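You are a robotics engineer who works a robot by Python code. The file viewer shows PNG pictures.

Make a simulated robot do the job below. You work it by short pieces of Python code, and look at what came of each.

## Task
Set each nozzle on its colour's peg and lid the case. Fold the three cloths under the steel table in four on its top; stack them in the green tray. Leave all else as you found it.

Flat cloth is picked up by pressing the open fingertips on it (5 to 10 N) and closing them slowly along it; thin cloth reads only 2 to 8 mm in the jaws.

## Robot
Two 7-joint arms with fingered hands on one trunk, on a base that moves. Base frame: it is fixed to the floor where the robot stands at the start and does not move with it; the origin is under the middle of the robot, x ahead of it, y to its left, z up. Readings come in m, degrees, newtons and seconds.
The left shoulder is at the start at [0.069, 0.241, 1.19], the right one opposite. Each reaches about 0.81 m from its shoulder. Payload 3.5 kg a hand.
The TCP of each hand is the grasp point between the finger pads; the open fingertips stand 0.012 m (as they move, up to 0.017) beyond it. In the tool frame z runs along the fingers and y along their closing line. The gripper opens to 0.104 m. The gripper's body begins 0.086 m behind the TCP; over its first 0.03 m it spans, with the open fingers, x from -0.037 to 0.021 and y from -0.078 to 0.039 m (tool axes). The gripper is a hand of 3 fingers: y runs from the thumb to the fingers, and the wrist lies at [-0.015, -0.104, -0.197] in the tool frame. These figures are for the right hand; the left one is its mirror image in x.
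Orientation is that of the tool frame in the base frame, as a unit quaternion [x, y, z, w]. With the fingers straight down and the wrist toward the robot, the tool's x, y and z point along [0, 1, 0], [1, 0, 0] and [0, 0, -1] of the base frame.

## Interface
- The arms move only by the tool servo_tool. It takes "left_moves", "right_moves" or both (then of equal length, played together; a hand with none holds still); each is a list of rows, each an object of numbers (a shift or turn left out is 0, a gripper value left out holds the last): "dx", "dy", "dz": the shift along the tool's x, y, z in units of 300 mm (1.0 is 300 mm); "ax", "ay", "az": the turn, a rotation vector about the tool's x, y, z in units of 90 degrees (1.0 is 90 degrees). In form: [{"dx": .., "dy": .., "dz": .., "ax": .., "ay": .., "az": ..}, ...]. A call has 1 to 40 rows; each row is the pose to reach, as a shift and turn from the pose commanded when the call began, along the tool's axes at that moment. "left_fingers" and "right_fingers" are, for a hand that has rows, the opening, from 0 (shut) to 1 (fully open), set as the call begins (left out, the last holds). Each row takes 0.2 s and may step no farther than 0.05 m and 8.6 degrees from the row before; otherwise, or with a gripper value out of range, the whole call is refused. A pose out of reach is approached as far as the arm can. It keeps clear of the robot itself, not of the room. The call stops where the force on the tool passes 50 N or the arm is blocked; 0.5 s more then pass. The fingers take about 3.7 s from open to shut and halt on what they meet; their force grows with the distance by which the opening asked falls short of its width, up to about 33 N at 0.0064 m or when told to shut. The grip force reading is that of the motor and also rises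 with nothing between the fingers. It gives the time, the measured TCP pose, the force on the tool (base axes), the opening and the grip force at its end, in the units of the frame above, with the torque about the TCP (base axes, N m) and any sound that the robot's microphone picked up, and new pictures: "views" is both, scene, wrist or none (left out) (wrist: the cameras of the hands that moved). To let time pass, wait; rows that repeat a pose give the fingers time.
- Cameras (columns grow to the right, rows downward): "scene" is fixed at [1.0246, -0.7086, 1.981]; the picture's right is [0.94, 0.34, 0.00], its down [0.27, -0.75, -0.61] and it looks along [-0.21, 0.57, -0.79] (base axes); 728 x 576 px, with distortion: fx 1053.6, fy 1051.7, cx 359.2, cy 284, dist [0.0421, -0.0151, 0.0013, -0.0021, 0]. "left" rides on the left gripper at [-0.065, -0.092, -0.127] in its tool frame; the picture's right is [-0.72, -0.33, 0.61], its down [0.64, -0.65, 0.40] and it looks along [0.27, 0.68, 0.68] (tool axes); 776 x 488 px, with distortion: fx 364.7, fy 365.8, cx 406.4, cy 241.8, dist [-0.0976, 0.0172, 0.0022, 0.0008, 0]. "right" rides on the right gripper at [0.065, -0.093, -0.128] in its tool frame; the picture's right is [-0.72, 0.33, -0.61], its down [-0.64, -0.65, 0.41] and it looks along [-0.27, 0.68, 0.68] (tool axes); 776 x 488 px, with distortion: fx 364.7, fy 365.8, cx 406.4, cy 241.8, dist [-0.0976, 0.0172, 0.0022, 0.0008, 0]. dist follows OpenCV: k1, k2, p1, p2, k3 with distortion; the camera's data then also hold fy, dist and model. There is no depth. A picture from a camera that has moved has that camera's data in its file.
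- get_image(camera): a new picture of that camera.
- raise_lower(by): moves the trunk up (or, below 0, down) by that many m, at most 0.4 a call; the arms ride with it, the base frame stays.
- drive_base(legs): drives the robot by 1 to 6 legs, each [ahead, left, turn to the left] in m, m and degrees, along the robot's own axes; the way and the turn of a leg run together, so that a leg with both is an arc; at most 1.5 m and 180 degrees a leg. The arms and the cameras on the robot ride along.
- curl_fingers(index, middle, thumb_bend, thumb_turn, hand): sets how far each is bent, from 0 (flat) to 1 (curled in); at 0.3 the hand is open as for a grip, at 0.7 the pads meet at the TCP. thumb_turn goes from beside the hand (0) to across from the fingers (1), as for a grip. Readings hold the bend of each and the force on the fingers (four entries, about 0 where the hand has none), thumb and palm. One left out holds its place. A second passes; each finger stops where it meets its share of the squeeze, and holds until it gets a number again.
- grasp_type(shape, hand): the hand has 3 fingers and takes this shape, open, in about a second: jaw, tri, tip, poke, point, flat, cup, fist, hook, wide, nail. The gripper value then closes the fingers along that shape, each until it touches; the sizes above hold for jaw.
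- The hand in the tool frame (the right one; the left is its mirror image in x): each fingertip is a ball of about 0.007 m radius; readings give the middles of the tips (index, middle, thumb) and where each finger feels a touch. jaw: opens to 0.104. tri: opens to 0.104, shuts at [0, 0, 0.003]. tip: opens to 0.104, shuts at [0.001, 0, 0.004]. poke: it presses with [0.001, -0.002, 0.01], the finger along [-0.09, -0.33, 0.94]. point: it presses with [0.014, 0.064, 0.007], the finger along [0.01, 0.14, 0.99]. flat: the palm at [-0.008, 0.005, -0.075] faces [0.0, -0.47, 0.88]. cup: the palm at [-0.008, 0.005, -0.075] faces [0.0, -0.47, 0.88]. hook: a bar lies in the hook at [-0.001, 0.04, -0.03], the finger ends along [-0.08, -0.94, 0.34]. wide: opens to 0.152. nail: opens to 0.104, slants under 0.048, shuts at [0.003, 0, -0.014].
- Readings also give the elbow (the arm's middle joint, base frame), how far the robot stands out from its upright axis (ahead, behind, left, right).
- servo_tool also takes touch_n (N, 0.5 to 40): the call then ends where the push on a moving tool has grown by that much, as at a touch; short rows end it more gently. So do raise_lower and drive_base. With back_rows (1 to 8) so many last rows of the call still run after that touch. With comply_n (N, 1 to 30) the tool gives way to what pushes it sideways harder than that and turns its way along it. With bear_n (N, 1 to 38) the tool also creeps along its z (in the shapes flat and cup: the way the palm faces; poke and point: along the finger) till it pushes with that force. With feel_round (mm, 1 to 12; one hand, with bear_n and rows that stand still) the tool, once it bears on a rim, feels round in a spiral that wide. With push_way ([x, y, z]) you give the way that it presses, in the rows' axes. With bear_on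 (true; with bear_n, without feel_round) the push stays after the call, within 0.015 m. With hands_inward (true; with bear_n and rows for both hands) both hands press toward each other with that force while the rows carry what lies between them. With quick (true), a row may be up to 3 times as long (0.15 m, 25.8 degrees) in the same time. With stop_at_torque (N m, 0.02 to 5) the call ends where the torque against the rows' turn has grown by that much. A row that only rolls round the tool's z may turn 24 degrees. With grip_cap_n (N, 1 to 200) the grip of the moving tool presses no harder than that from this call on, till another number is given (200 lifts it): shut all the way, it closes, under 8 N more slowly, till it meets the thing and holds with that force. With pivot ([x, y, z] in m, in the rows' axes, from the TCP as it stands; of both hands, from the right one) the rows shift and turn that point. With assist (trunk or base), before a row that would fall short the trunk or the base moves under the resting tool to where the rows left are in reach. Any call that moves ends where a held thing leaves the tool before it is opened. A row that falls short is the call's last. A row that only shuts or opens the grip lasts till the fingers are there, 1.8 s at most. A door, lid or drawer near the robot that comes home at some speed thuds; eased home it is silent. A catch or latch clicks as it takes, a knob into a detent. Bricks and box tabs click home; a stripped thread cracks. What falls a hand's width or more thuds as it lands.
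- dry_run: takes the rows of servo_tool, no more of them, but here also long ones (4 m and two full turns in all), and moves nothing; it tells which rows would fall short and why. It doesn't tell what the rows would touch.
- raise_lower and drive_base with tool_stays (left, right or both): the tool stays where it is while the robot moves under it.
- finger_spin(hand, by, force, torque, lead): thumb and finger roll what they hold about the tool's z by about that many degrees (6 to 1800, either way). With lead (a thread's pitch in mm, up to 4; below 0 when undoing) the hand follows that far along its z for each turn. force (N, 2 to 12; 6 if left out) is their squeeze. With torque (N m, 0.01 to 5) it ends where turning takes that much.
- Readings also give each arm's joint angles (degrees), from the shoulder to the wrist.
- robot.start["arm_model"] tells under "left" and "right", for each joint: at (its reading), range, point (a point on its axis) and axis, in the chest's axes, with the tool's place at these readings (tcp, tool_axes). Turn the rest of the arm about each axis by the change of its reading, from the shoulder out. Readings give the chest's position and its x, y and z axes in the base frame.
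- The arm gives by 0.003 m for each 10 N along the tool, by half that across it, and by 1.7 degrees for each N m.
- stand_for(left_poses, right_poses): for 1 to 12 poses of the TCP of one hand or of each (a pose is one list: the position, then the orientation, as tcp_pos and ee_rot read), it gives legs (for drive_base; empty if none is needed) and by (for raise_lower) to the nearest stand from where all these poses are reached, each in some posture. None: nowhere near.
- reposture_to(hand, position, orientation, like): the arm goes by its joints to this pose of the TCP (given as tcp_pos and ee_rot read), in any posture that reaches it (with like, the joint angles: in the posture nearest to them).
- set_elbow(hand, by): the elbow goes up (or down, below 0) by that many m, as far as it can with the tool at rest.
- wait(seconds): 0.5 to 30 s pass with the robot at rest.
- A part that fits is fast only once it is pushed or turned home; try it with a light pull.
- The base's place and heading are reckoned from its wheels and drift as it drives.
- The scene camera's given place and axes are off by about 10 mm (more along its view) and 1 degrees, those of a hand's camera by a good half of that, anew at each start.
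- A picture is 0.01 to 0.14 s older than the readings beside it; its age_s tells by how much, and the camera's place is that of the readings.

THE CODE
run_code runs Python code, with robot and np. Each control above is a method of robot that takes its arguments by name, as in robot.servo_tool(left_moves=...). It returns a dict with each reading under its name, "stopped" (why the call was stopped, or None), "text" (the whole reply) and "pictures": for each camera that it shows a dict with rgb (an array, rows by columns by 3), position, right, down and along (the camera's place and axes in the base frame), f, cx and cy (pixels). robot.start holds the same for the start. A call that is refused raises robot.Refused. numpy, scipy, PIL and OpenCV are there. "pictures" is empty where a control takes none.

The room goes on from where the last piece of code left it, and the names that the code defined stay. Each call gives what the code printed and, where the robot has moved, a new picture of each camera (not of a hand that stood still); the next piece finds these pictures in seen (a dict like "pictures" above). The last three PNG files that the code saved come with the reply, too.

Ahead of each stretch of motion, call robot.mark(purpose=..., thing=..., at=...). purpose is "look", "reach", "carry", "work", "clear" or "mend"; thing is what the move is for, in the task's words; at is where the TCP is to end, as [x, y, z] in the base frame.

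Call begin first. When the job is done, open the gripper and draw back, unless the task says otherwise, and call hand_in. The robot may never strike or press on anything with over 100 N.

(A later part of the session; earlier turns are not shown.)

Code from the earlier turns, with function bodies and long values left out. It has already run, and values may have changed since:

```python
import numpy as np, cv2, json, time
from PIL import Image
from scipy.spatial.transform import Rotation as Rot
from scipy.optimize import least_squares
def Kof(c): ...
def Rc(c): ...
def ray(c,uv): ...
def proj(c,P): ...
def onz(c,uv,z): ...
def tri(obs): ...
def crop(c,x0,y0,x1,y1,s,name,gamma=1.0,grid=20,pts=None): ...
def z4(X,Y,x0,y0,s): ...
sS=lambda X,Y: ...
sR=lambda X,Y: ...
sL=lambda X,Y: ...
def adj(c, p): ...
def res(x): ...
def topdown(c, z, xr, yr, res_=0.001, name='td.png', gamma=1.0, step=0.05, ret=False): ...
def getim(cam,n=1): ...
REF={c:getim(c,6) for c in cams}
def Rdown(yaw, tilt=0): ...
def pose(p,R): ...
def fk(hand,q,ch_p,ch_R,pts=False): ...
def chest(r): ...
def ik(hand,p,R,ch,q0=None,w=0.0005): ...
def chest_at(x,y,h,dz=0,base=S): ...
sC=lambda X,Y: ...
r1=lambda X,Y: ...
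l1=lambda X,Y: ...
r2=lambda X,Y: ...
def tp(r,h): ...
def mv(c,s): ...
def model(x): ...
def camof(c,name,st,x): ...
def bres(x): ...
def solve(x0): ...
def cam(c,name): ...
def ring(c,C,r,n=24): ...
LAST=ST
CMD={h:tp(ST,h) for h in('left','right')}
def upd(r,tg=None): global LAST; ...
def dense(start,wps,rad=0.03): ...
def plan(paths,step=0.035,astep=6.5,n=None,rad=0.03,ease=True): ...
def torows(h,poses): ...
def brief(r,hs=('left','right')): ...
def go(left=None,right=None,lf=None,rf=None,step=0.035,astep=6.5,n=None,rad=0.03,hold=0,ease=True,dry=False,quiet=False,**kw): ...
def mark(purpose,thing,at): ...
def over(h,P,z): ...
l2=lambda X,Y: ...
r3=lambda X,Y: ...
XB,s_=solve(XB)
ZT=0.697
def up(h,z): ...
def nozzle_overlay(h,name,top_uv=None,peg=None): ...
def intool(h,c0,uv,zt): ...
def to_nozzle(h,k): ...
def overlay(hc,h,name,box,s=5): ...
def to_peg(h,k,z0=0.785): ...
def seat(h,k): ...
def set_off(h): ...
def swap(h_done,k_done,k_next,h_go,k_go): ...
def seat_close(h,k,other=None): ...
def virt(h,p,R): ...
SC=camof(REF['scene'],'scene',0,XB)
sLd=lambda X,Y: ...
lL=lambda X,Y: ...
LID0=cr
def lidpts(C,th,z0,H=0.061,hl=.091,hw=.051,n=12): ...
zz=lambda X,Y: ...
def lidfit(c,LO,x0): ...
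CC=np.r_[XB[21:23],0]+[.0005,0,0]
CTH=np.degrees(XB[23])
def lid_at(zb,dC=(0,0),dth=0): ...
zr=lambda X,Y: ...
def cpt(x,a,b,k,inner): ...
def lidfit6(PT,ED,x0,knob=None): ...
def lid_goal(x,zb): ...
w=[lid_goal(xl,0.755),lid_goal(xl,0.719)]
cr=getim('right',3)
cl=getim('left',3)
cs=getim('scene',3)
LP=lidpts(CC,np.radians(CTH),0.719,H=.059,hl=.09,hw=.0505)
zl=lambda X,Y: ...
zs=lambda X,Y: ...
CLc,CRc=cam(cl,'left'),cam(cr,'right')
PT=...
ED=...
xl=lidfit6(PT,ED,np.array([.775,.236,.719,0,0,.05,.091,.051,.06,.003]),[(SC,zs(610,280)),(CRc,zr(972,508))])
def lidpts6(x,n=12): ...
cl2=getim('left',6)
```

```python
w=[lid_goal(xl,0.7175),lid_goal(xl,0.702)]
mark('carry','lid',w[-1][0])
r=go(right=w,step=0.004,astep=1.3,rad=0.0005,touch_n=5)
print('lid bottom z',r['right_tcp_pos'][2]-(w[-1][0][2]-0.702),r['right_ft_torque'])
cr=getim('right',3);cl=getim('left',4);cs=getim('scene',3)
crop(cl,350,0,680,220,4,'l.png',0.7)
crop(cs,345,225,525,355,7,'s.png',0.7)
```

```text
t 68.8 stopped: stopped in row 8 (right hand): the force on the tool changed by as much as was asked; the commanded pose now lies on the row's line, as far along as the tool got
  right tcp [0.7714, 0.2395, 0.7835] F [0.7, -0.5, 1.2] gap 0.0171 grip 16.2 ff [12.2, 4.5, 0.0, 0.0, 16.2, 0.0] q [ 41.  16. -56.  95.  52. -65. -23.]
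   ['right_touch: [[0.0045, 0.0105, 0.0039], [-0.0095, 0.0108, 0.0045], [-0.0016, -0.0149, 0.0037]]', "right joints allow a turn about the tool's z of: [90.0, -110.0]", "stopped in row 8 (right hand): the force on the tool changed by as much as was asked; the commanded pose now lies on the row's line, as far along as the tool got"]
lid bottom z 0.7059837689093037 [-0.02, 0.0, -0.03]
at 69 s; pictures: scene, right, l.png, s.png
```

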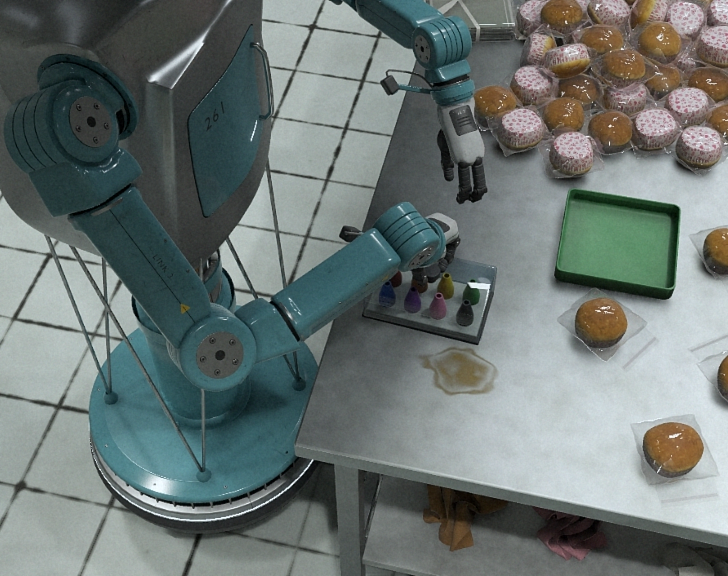

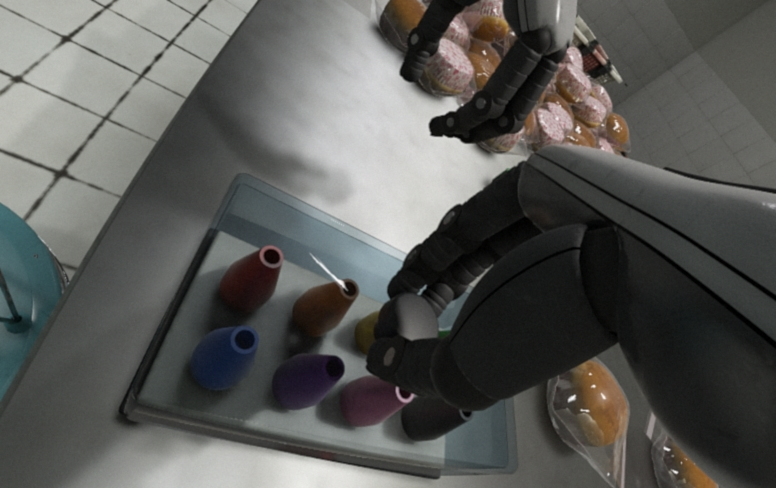

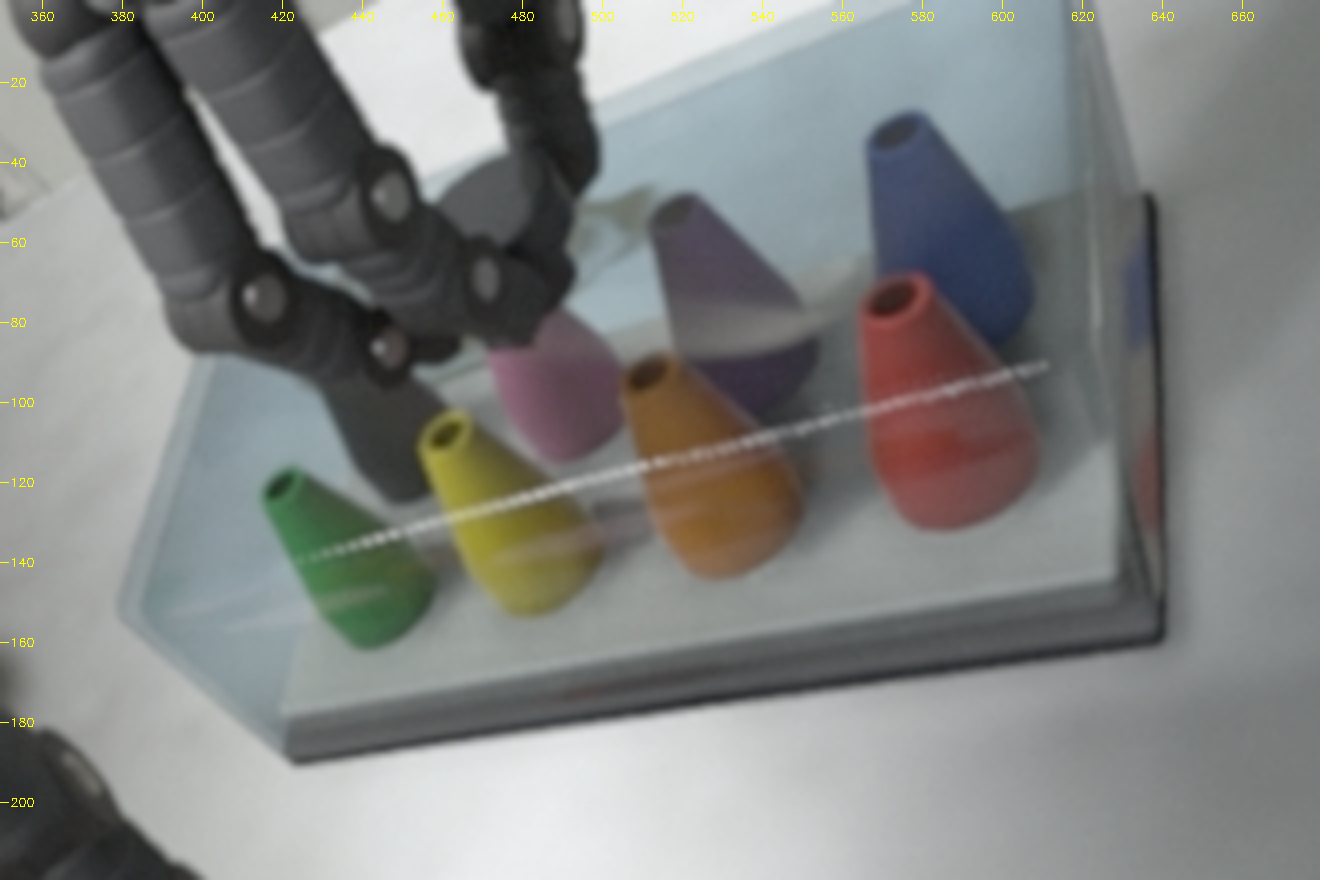

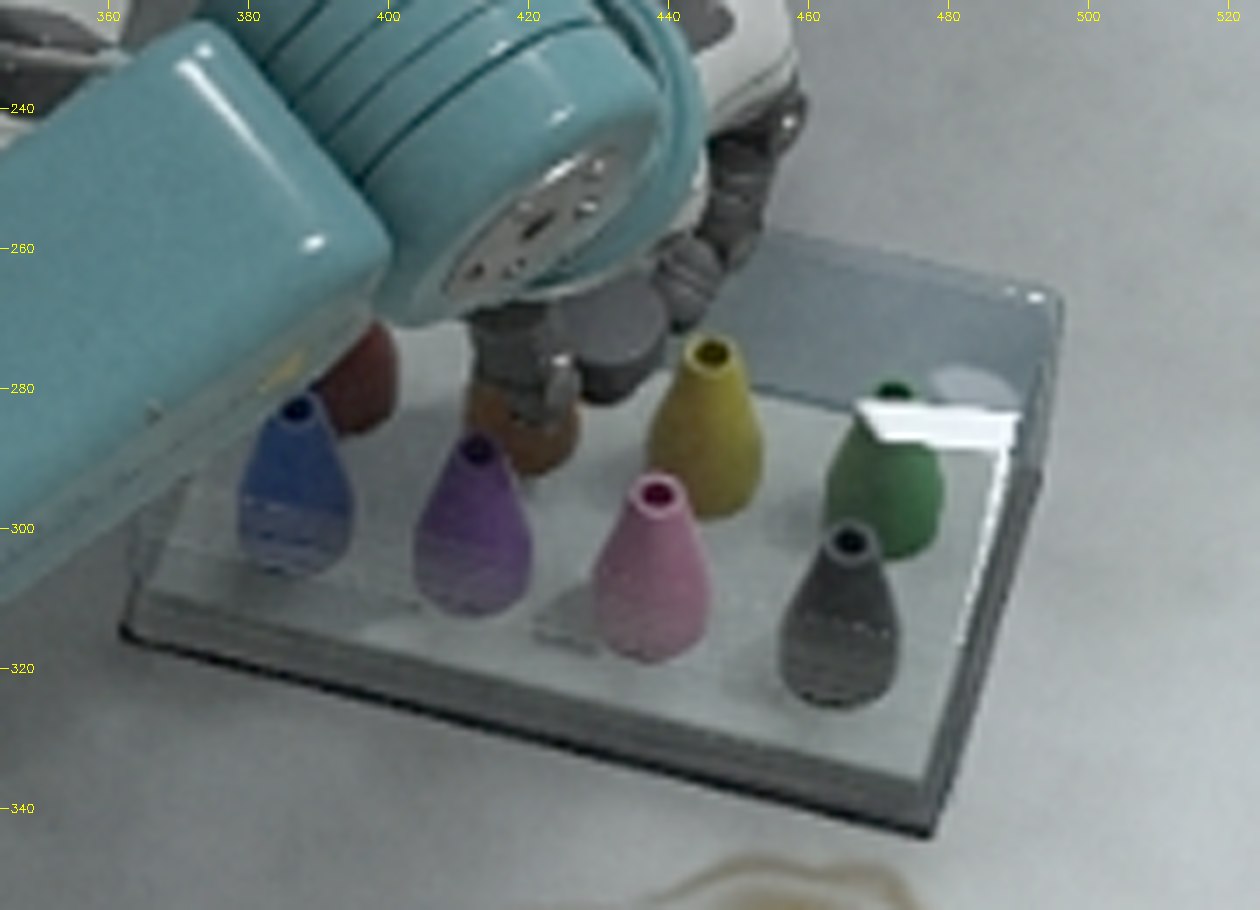

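```python
z0=CMD['right'][0][2]
mark('work','lid',up('right',z0-0.002))
r=go(right=[up('right',z0-0.008)],step=0.002,touch_n=12,ease=False)
print(r['right_ft_torque'],r['right_fingertips'])
cl3=getim('left',4)
crop(cl3,350,0,680,220,4,'l.png',0.7)
```

```text
t 70.4 stopped: stopped in row 4 (right hand): the force on the tool changed by as much as was asked; the commanded pose now lies on the row's line, as far along as the tool got
  right tcp [0.771, 0.2396, 0.7832] F [-0.4, -1.0, 2.9] gap 0.0167 grip 16.3 ff [11.3, 4.7, 0.0, 0.1, 15.8, 0.0] q [ 41.  16. -56.  95.  52. -64. -23.]
   ['right_touch: [[0.0047, 0.0086, 0.0042], [-0.0087, 0.0111, 0.0035], [-0.0008, -0.0151, 0.0043]]', "right joints allow a turn about the tool's z of: [90.0, -110.0]", "stopped in row 4 (right hand): the force on the tool changed by as much as was asked; the commanded pose now lies on the row's line, as far along as the tool got"]
[-0.02, 0.02, -0.04] [[0.0072, 0.0113, 0.004], [-0.0121, 0.0146, 0.0046], [-0.001, -0.0201, 0.0032]]
at 70 s; pictures: scene, l.png
```

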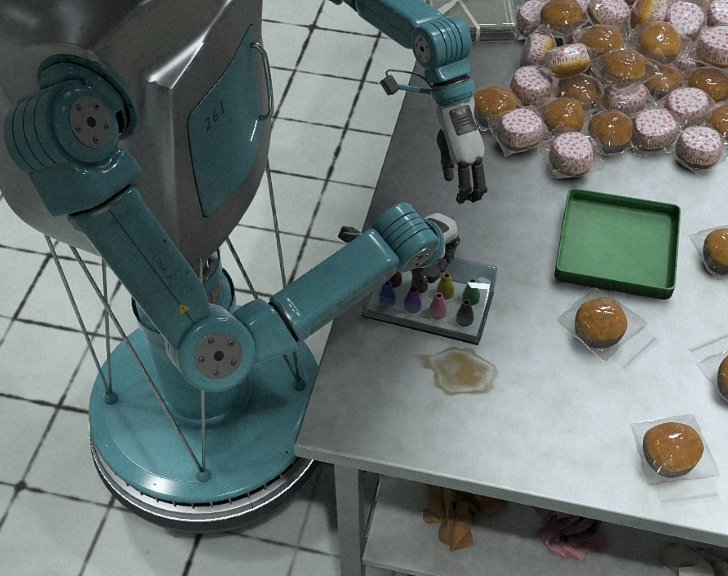

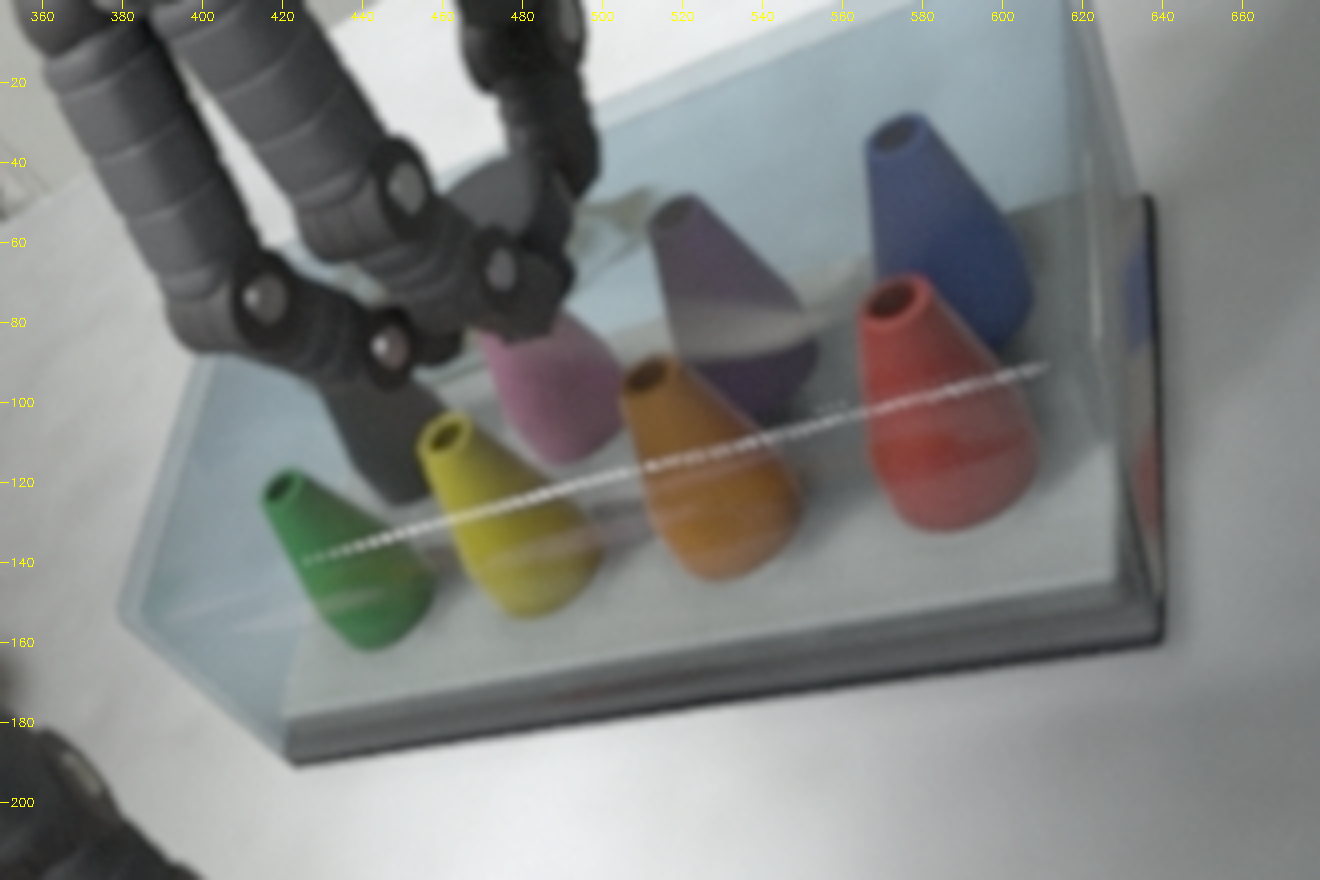

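```python
R0c=camof(REF['right'],'right',0,XB);L0c=camof(REF['left'],'left',0,XB)
sZ=lambda X,Y:z4(X,Y,320,430,4)
print('tip',tri([(L0c,sL(858,831)),(R0c,sR(95,595))]))
print('tip2',tri([(L0c,sL(1045,560)),(R0c,sR(543,797)),(SC,sZ(526,486))]))
print('tip3',tri([(L0c,sL(795,675)),(R0c,sR(348,494))]))
print('tip4',tri([(L0c,sL(1055,660)),(R0c,sR(402,823)),(SC,sZ(420,368))]))
print('pinktip',tri([(L0c,sL(865,500)),(R0c,sR(630,575)),(SC,sZ(988,518))]))
print('tabletop lower corner',onz(R0c,sR(958,808),0.667),onz(R0c,sR(958,808),0.66))
for z in(.24,.26,.28): print(z,'shelf edge',onz(SC,sZ(172,517),z),onz(SC,sZ(450,578),z),'gray',onz(SC,sZ(1500,520),z+.02),'pink',onz(SC,sZ(1010,400),z+.02))
print('table edge',onz(SC,sZ(0,82),ZT),onz(SC,sZ(1630,415),ZT),onz(SC,(422,45),ZT),onz(SC,(295,444),ZT))
print('tray',[onz(SC,uv,ZT+.028) for uv in[(569,189),(681,205),(673,290),(555,269)]])
crop(REF['scene'],600,500,728,576,10,'s.png',0.5)
Image.fromarray((255*(REF['right']['rgb']/255.)**.7).astype(np.uint8)).resize((1552,976),Image.LANCZOS).save('r.png')
Image.fromarray((255*(LID0['rgb']/255.)**.7).astype(np.uint8)).resize((1552,976),Image.LANCZOS).save('r2.png')
```

```text
tip (array([0.8125, 0.3018, 0.2336]), [0.0003, 0.0003])
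tip2 (array([0.8904, 0.0732, 0.238 ]), [0.0007, 0.0005, 0.0012])
tip3 (array([0.9489, 0.2641, 0.2573]), [0.0007, 0.0007])
tip4 (array([0.828 , 0.1177, 0.2226]), [0.001, 0.0011, 0.0008])
pinktip (array([1.0807, 0.133 , 0.2235]), [0.0079, 0.0045, 0.0054])
tabletop lower corner [ 0.673  -0.0565  0.667 ] [ 0.6801 -0.0576  0.66  ]
0.24 shelf edge [0.7505 0.0064 0.24  ] [0.8729 0.0219 0.24  ] gray [1.2887 0.1955 0.26  ] pink [1.0797 0.1764 0.26  ]
0.26 shelf edge [ 0.7537 -0.0019  0.26  ] [0.8746 0.0135 0.26  ] gray [1.2856 0.185  0.28  ] pink [1.079  0.1661 0.28  ]
0.28 shelf edge [ 0.7569 -0.0101  0.28  ] [0.8764 0.005  0.28  ] gray [1.2826 0.1744 0.3   ] pink [1.0784 0.1558 0.3   ]
table edge [ 0.7119 -0.0538  0.697 ] [1.2559 0.0164 0.697 ] [0.5701 0.825  0.697 ] [ 0.6761 -0.0566  0.697 ]
tray [array([0.922 , 0.5243, 0.725 ]), array([1.0993, 0.5509, 0.725 ]), array([1.118 , 0.3719, 0.725 ]), array([0.9414, 0.351 , 0.725 ])]
at 70 s; pictures: s.png, r.png, r2.png
```

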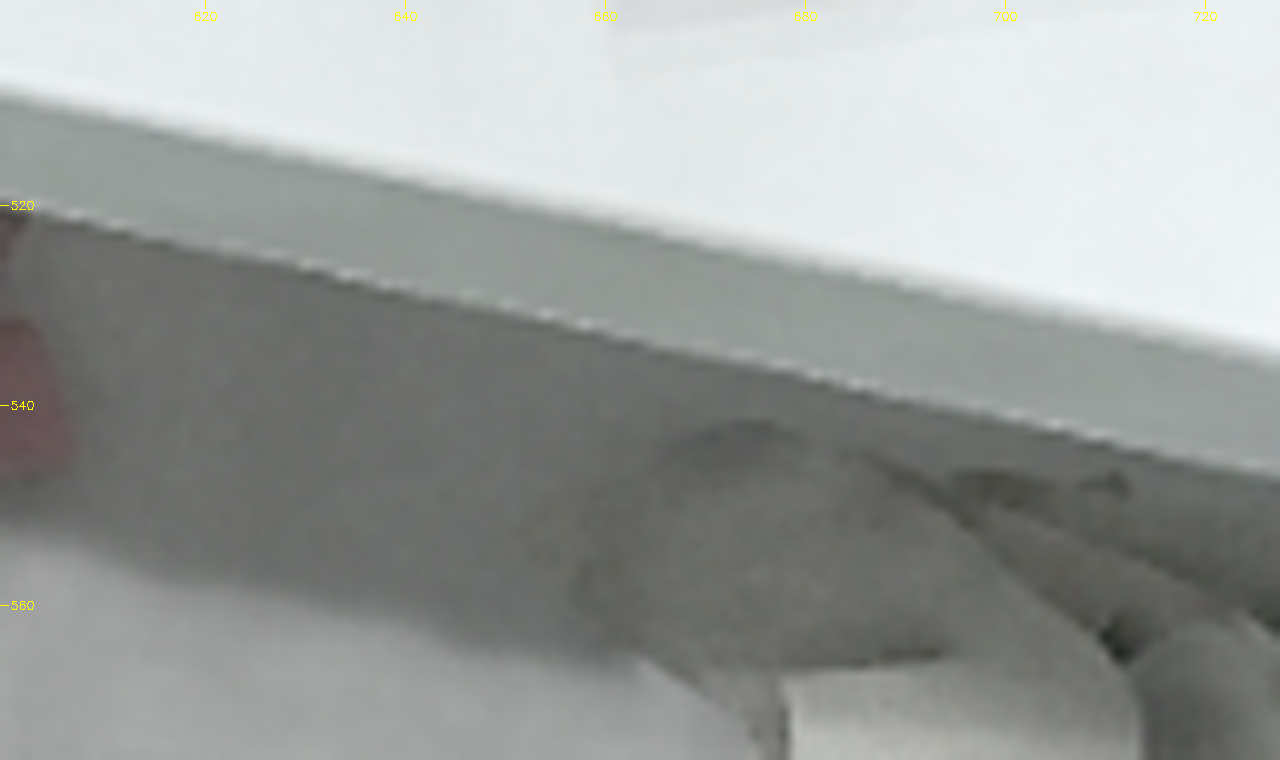

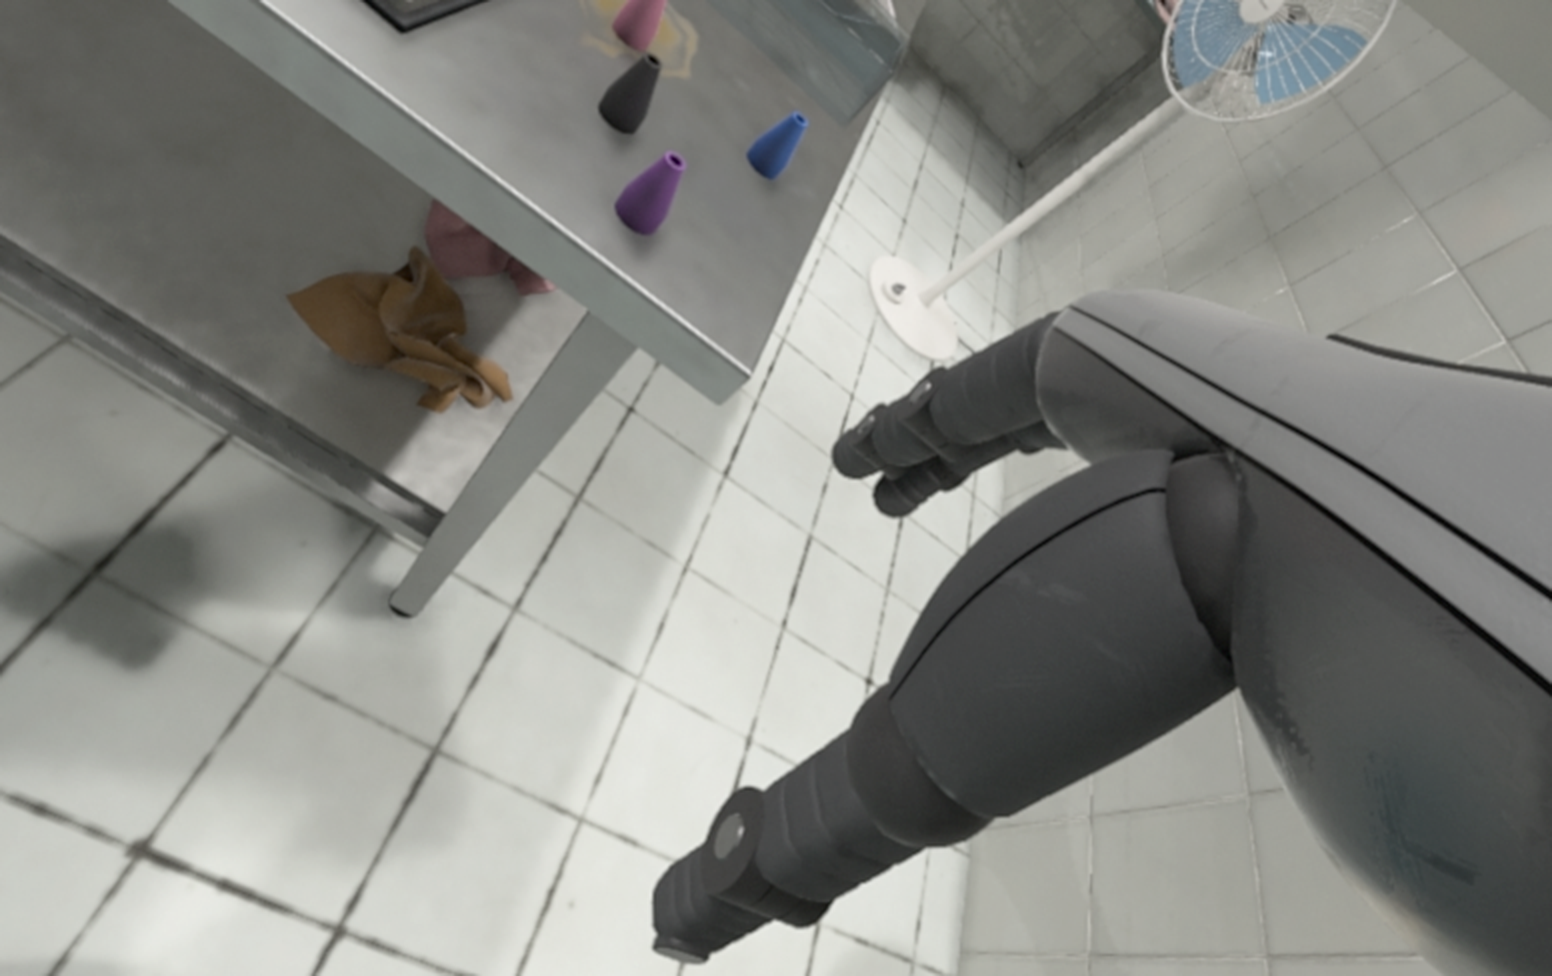

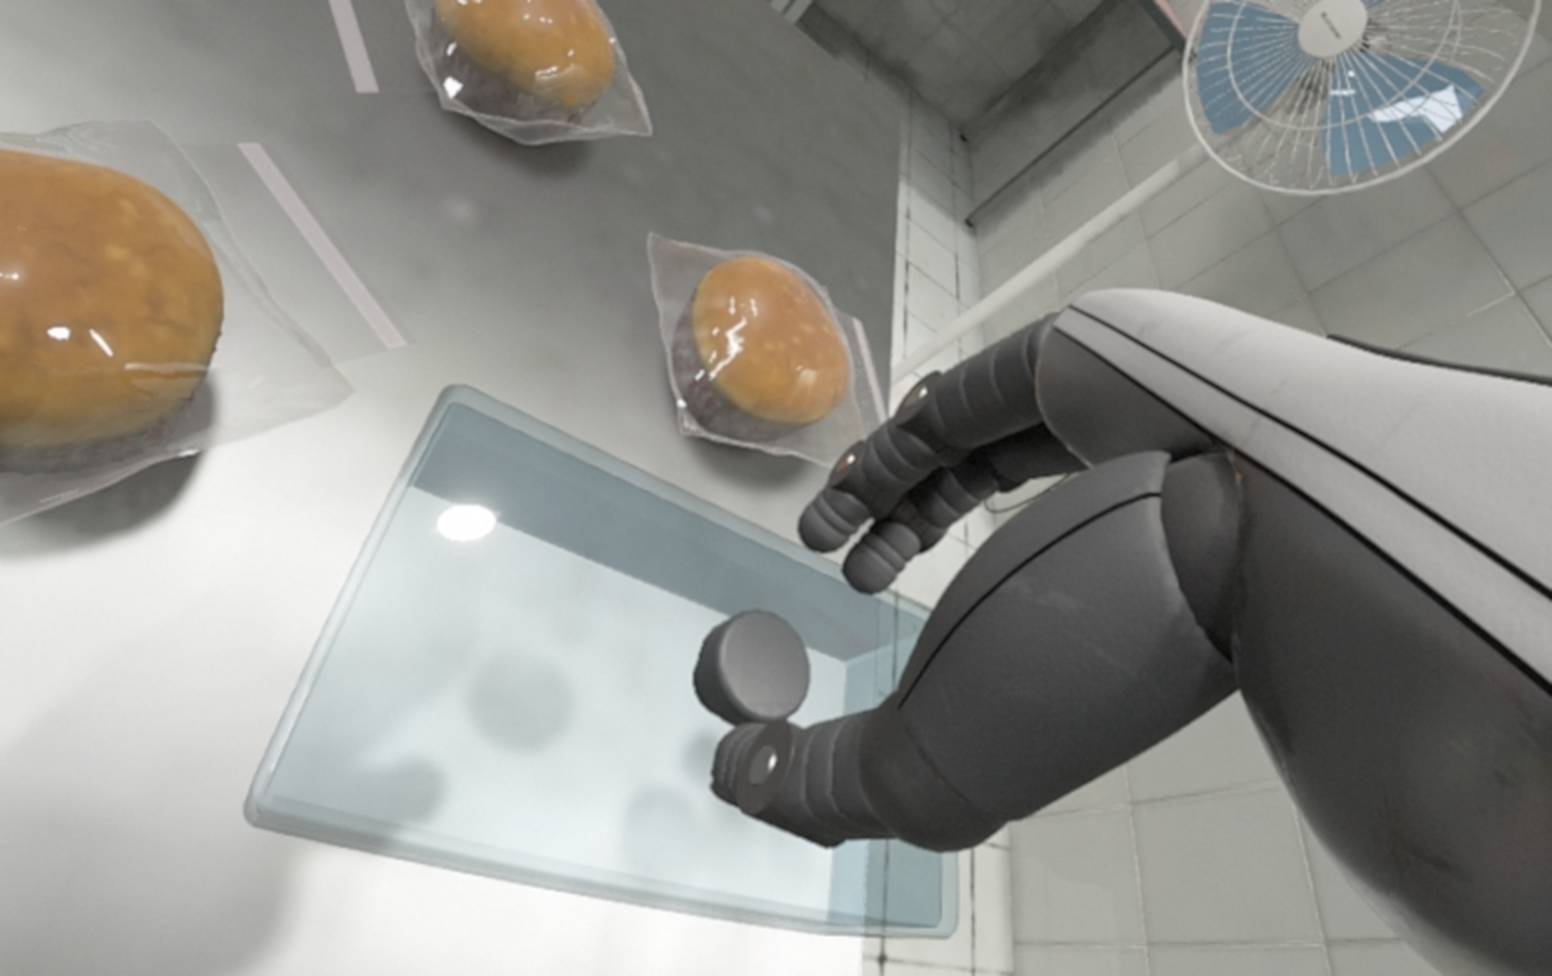

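```python
TH=7.1; TU=np.array([np.cos(np.radians(TH)),np.sin(np.radians(TH)),0]);TV=np.array([-TU[1],TU[0],0]);TO=np.array([0.676,-0.0575,0])
def W(u,v,z): return TO+u*TU+v*TV+[0,0,z]
def UV(p): d=np.array(p)-TO; return np.array([d@TU,d@TV,p[2]])
print('fan',onz(R0c,(457,153),0.01),onz(R0c,(440,130),0.0),onz(R0c,(470,178),0.0),onz(R0c,(436,145),0.0))
print('wall',onz(R0c,(509,130),0),onz(R0c,(500,250),0),onz(R0c,(482,450),0),onz(R0c,(510,82),0))
for z in(0.225,0.3,0.4):
  for tilt in(0,20,40):
    for x in (0.81,1.3):
        r=robot.stand_for(left_poses=[pose([x,.447,z],Rdown(0,tilt))]); print(z,tilt,x,r['text'].replace('\n',' '))
print(Rdown(0,20)[:,2])
print(UV([0.8125,0.3018,0.2336]))
crop(REF['right'],0,90,300,330,5,'r.png',0.6)
crop(REF['left'],440,120,680,300,6,'l.png',0.6)
```

```text
fan [ 2.098  -0.4399  0.01  ] [ 2.1587 -0.2971  0.    ] [ 2.0294 -0.5738  0.    ] [ 2.0183 -0.3185  0.    ]
wall [ 2.8929 -0.7423  0.    ] [ 1.7499 -0.8814  0.    ] [ 0.8297 -0.9994  0.    ] [ 3.6516 -0.6243  0.    ]
0.225 0 0.81 legs: None by: None
0.225 0 1.3 legs: None by: None
0.225 20 0.81 legs: None by: None
0.225 20 1.3 legs: None by: None
0.225 40 0.81 legs: None by: None
0.225 40 1.3 legs: None by: None
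0.3 0 0.81 legs: [[0.075, 0.0, 0.0]] by: -0.2
0.3 0 1.3 legs: None by: None
0.3 20 0.81 legs: [[0.075, 0.0, 0.0]] by: -0.2
0.3 20 1.3 legs: None by: None
0.3 40 0.81 legs: None by: None
0.3 40 1.3 legs: None by: None
0.4 0 0.81 legs: [] by: -0.2
0.4 0 1.3 legs: None by: None
0.4 20 0.81 legs: [] by: -0.2
0.4 20 1.3 legs: None by: None
0.4 40 0.81 legs: [[0.075, 0.0, 0.0]] by: -0.2
0.4 40 1.3 legs: None by: None
[ 0.342   0.     -0.9397]
[0.1799 0.3397 0.2336]
at 70 s; pictures: scene, r.png, l.png
```

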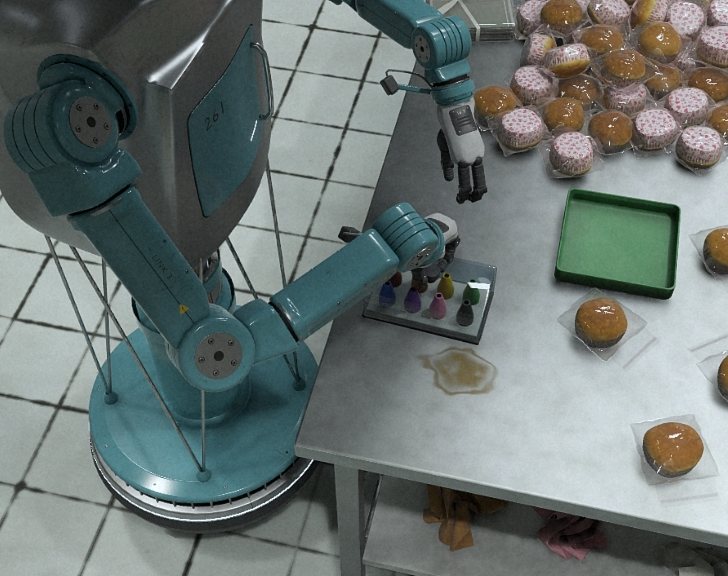

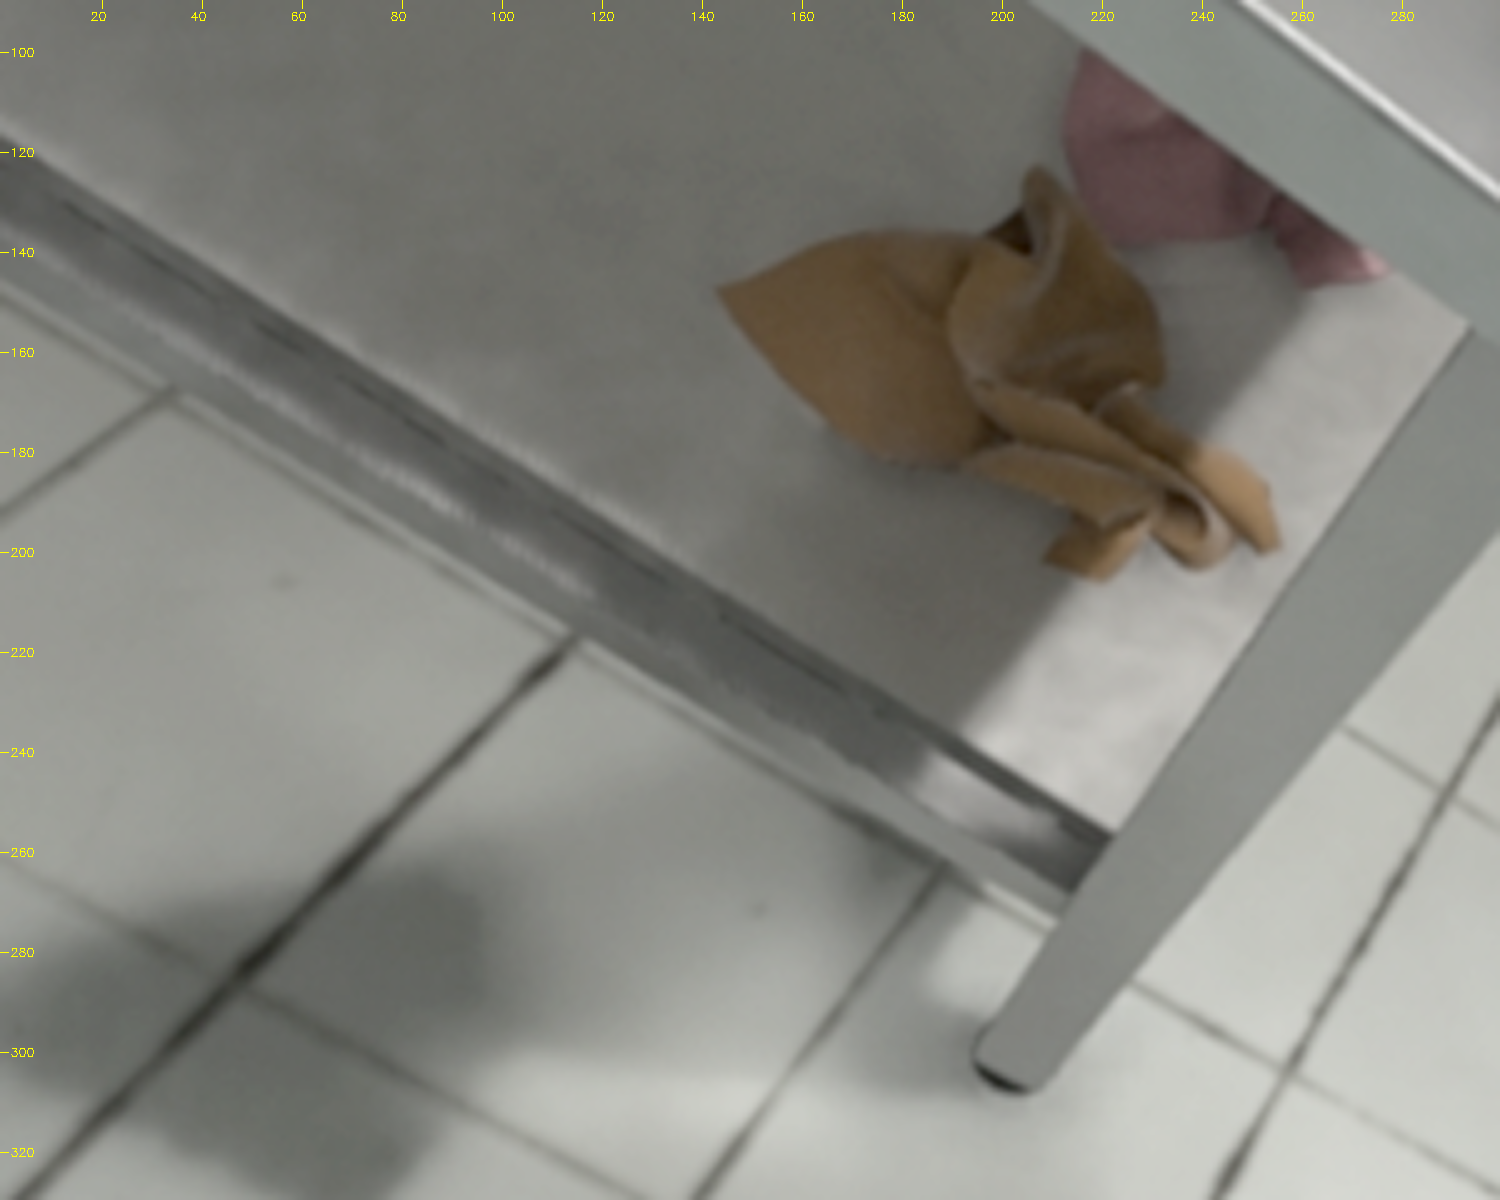

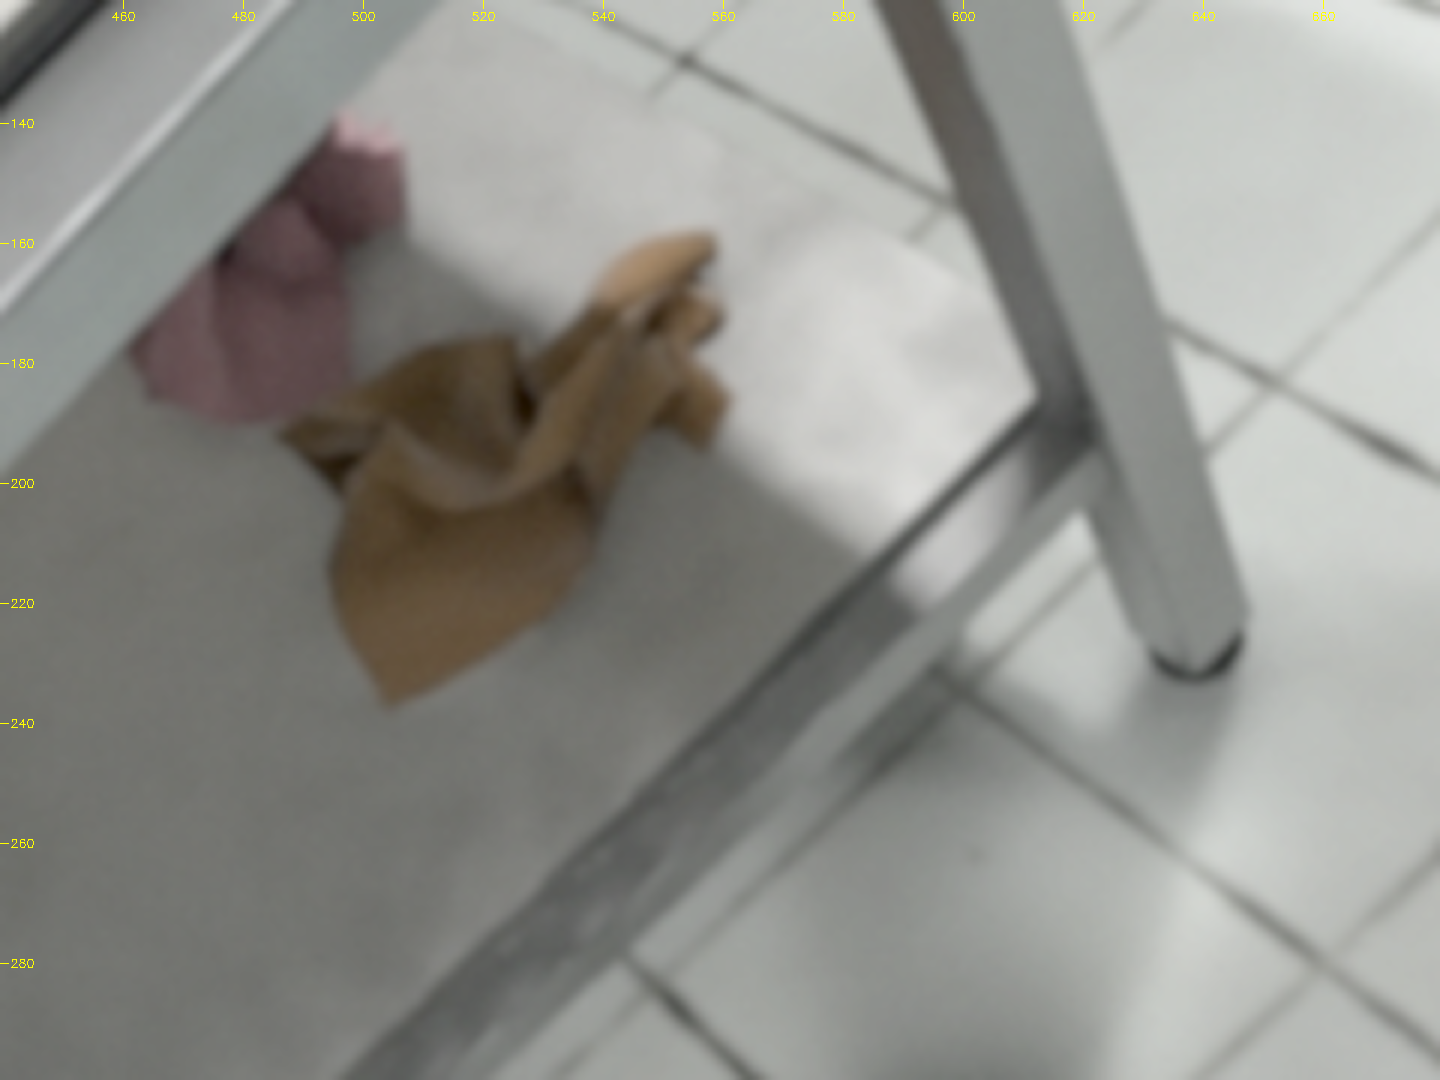

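```python
def ony(c,uv,y): o,d=ray(c,uv); return o+d*(y-o[1])/d[1]
print('panel',[ony(SC,uv,0.208) for uv in[(225,120),(232,196),(220,55)]],ony(SC,(270,80),0.28))
print('furniture',onz(SC,(10,106),0),onz(SC,(40,28),0))
def tmap(c,z,ur,vr,res_=0.0006,name='td.png',gamma=1.0,step=0.05,pts=None,ret=False):
    # picture as the robot at the front sees it: up = +u, left = +v
    us=np.arange(ur[1],ur[0],-res_); vs=np.arange(vr[1],vr[0],-res_)
    VV,UU=np.meshgrid(vs,us); P=TO+UU.reshape(-1,1)*TU+VV.reshape(-1,1)*TV+[0,0,z]
    uv=proj(c,P).astype(np.float32)
    q=(P-c['position'])@Rc(c); bad=(q[:,2]<0.01)|((q[:,0]**2+q[:,1]**2)>2.2*q[:,2]**2); uv[bad]=-10
    a=cv2.remap(c['rgb'],uv[:,0].reshape(UU.shape),uv[:,1].reshape(UU.shape),cv2.INTER_CUBIC)
    if gamma!=1: a=(255*(a/255.)**gamma).astype(np.uint8)
    if ret: return a
    f=lambda u,v:(int(round((vr[1]-v)/res_)),int(round((ur[1]-u)/res_)))
    for v in np.arange(np.ceil(vr[0]/step)*step,vr[1],step):
        cv2.putText(a,'v%.2f'%v,(f(0,v)[0]-18,14),0,.42,(255,255,0),1)
        for u in np.arange(np.ceil(ur[0]/step)*step,ur[1],step): cv2.drawMarker(a,f(u,v),(255,255,0),cv2.MARKER_CROSS,5,1)
    for u in np.arange(np.ceil(ur[0]/step)*step,ur[1],step): cv2.putText(a,'u%.2f'%u,(2,f(u,0)[1]+4),0,.42,(255,255,0),1)
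    for p in pts or []: cv2.circle(a,f(p[0],p[1]),3,(0,255,255),-1)
    if name: Image.fromarray(a).save(name)
    return a
tmap(SC,ZT,(-0.05,0.6),(-0.05,0.9),0.0007);
wl=[(np.array([.62,.52,.80]),Rdown(-30)),(np.array([.50,.57,.77]),Rdown(-20)),(np.array([.50,.55,.63]),Rdown(-15))]
wr=[up('right',0.83),(np.array([.66,0.0,.83]),Rdown(55)),(np.array([.54,-.16,.78]),Rdown(45)),(np.array([.52,-.16,.63]),Rdown(45))]
go(wl,wr,dry=True,rad=0.05,step=0.042);
for h,w in(('left',wl),('right',wr[1:])):
    q=LAST[h+'_joint angles']
    for p,R in w:
        q,e,a=ik(h,p,R,chest(LAST),q); print(h,p,np.round(q),round(e,3),fk(h,q,*chest(LAST),True)[2][3])
```

```text
panel [array([0.4834, 0.208 , 1.0135]), array([0.4766, 0.208 , 0.8624]), array([0.49  , 0.208 , 1.1254])] [0.5197 0.28   1.0356]
furniture [-0.665   1.0159  0.    ] [-0.7659  1.3425  0.    ]
dry 17 every row is in reach
left fingertips at the last pose, as now bent (base frame): [[0.521, 0.536, 0.626], [0.526, 0.553, 0.626], [0.475, 0.555, 0.627]]
right fingertips at the last pose, as now bent (base frame): [[0.523, -0.149, 0.63], [0.538, -0.16, 0.63], [0.506, -0.177, 0.631]]
left [0.62 0.52 0.8 ] [-39.  35.  21. 138.  51. -58. -20.] 0.0 [0.2608 0.6301 1.0048]
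left [0.5  0.57 0.77] [-65.  20.  33. 134.  67. -39. -45.] 0.0 [0.1589 0.5656 1.0851]
left [0.5  0.55 0.63] [-48.  14.  16. 107.  63. -28. -57.] 0.0 [0.1939 0.5297 1.0028]
right [0.66 0.   0.83] [ 18.  75. -47. 139.  48. -42.   8.] 0.0 [ 0.4594 -0.3179  1.0969]
right [ 0.54 -0.16  0.78] [ 16. 104. -85. 128.  84.  14. -37.] 0.0 [ 0.4189 -0.3313  1.2369]
right [ 0.52 -0.16  0.63] [ 13.  77. -89.  99.  76.  21. -33.] 0.0 [ 0.4311 -0.3198  1.0955]
at 70 s; pictures: scene, td.png
```

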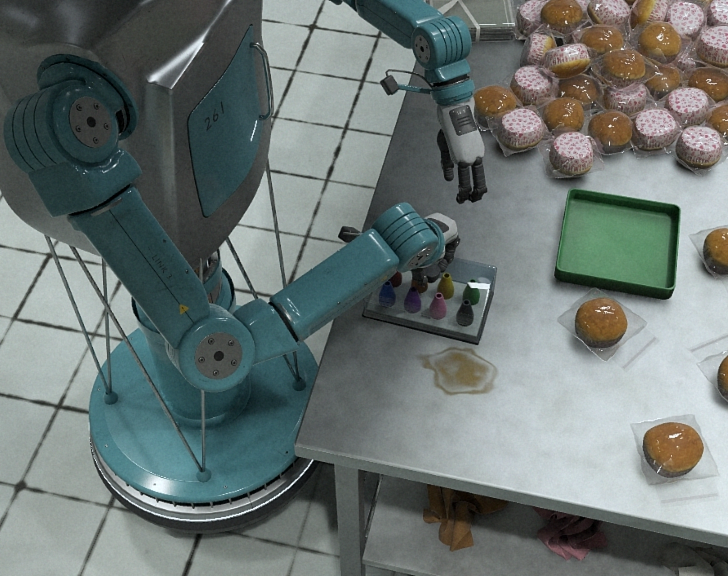

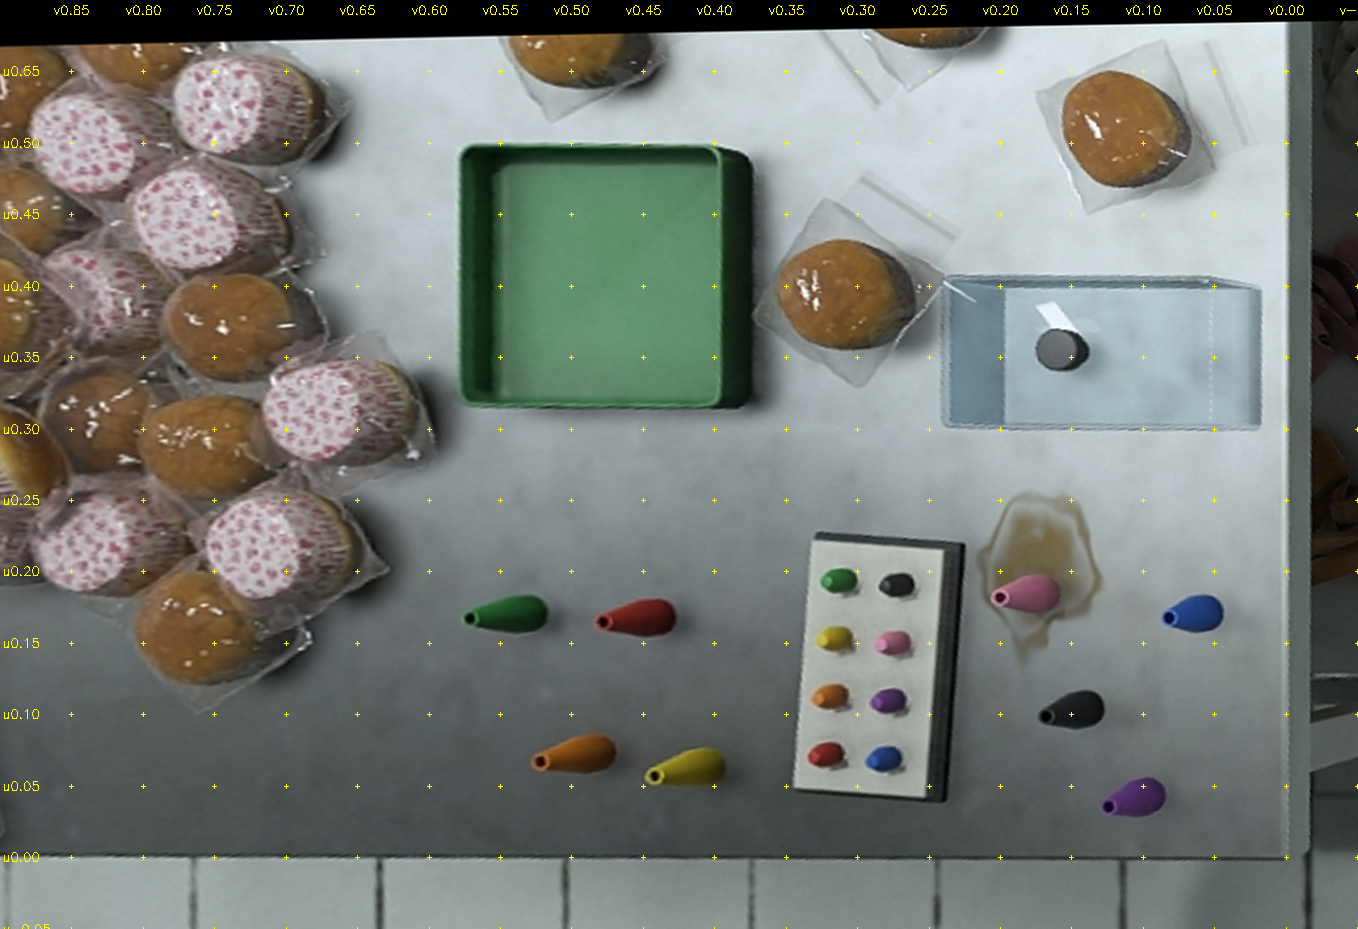

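```python
mark('clear','lid',[.60,-.20,.66])
go(rf=0.42,quiet=True)
wl=[(np.array([.63,.51,.80]),Rdown(-30)),(np.array([.51,.57,.77]),Rdown(-20)),(np.array([.515,.54,.63]),Rdown(-20))]
wr=[up('right',0.835),(np.array([.69,0.0,.83]),Rdown(55)),(np.array([.61,-.19,.78]),Rdown(45)),(np.array([.60,-.20,.68]),Rdown(45))]
r=go(wl,wr,rad=0.045,step=0.042,lf=0.5)
print(r['left_elbow'],r['right_elbow'],r['stands out'])
cs=getim('scene',3);crop(cs,345,225,525,355,7,'s.png',0.8)
```

```text
t 76.6 stopped: None
  left tcp [0.5147, 0.5381, 0.6303] F [0.3, -0.5, 1.1] gap 0.0502 grip 0.2 ff [0.0, 0.1, 0.0, 0.0, 0.0, 0.0] q [-47.  27.   6. 108.  57. -20. -44.]
  right tcp [0.5993, -0.2022, 0.6834] F [0.3, 0.1, 0.2] gap 0.0422 grip 0.1 ff [0.1, 0.0, 0.1, 0.0, 0.0, 0.0] q [ -9.  84. -49. 100.  10.  10.  37.]
   ["left joints allow a turn about the tool's z of: [280.0, -30.0]", "right joints allow a turn about the tool's z of: [0.0, 0.0]"]
[0.214, 0.588, 1.014] [0.425, -0.33, 1.134] [0.31, 0.24, 0.44, 0.6]
at 77 s; pictures: scene, right, left, s.png
```

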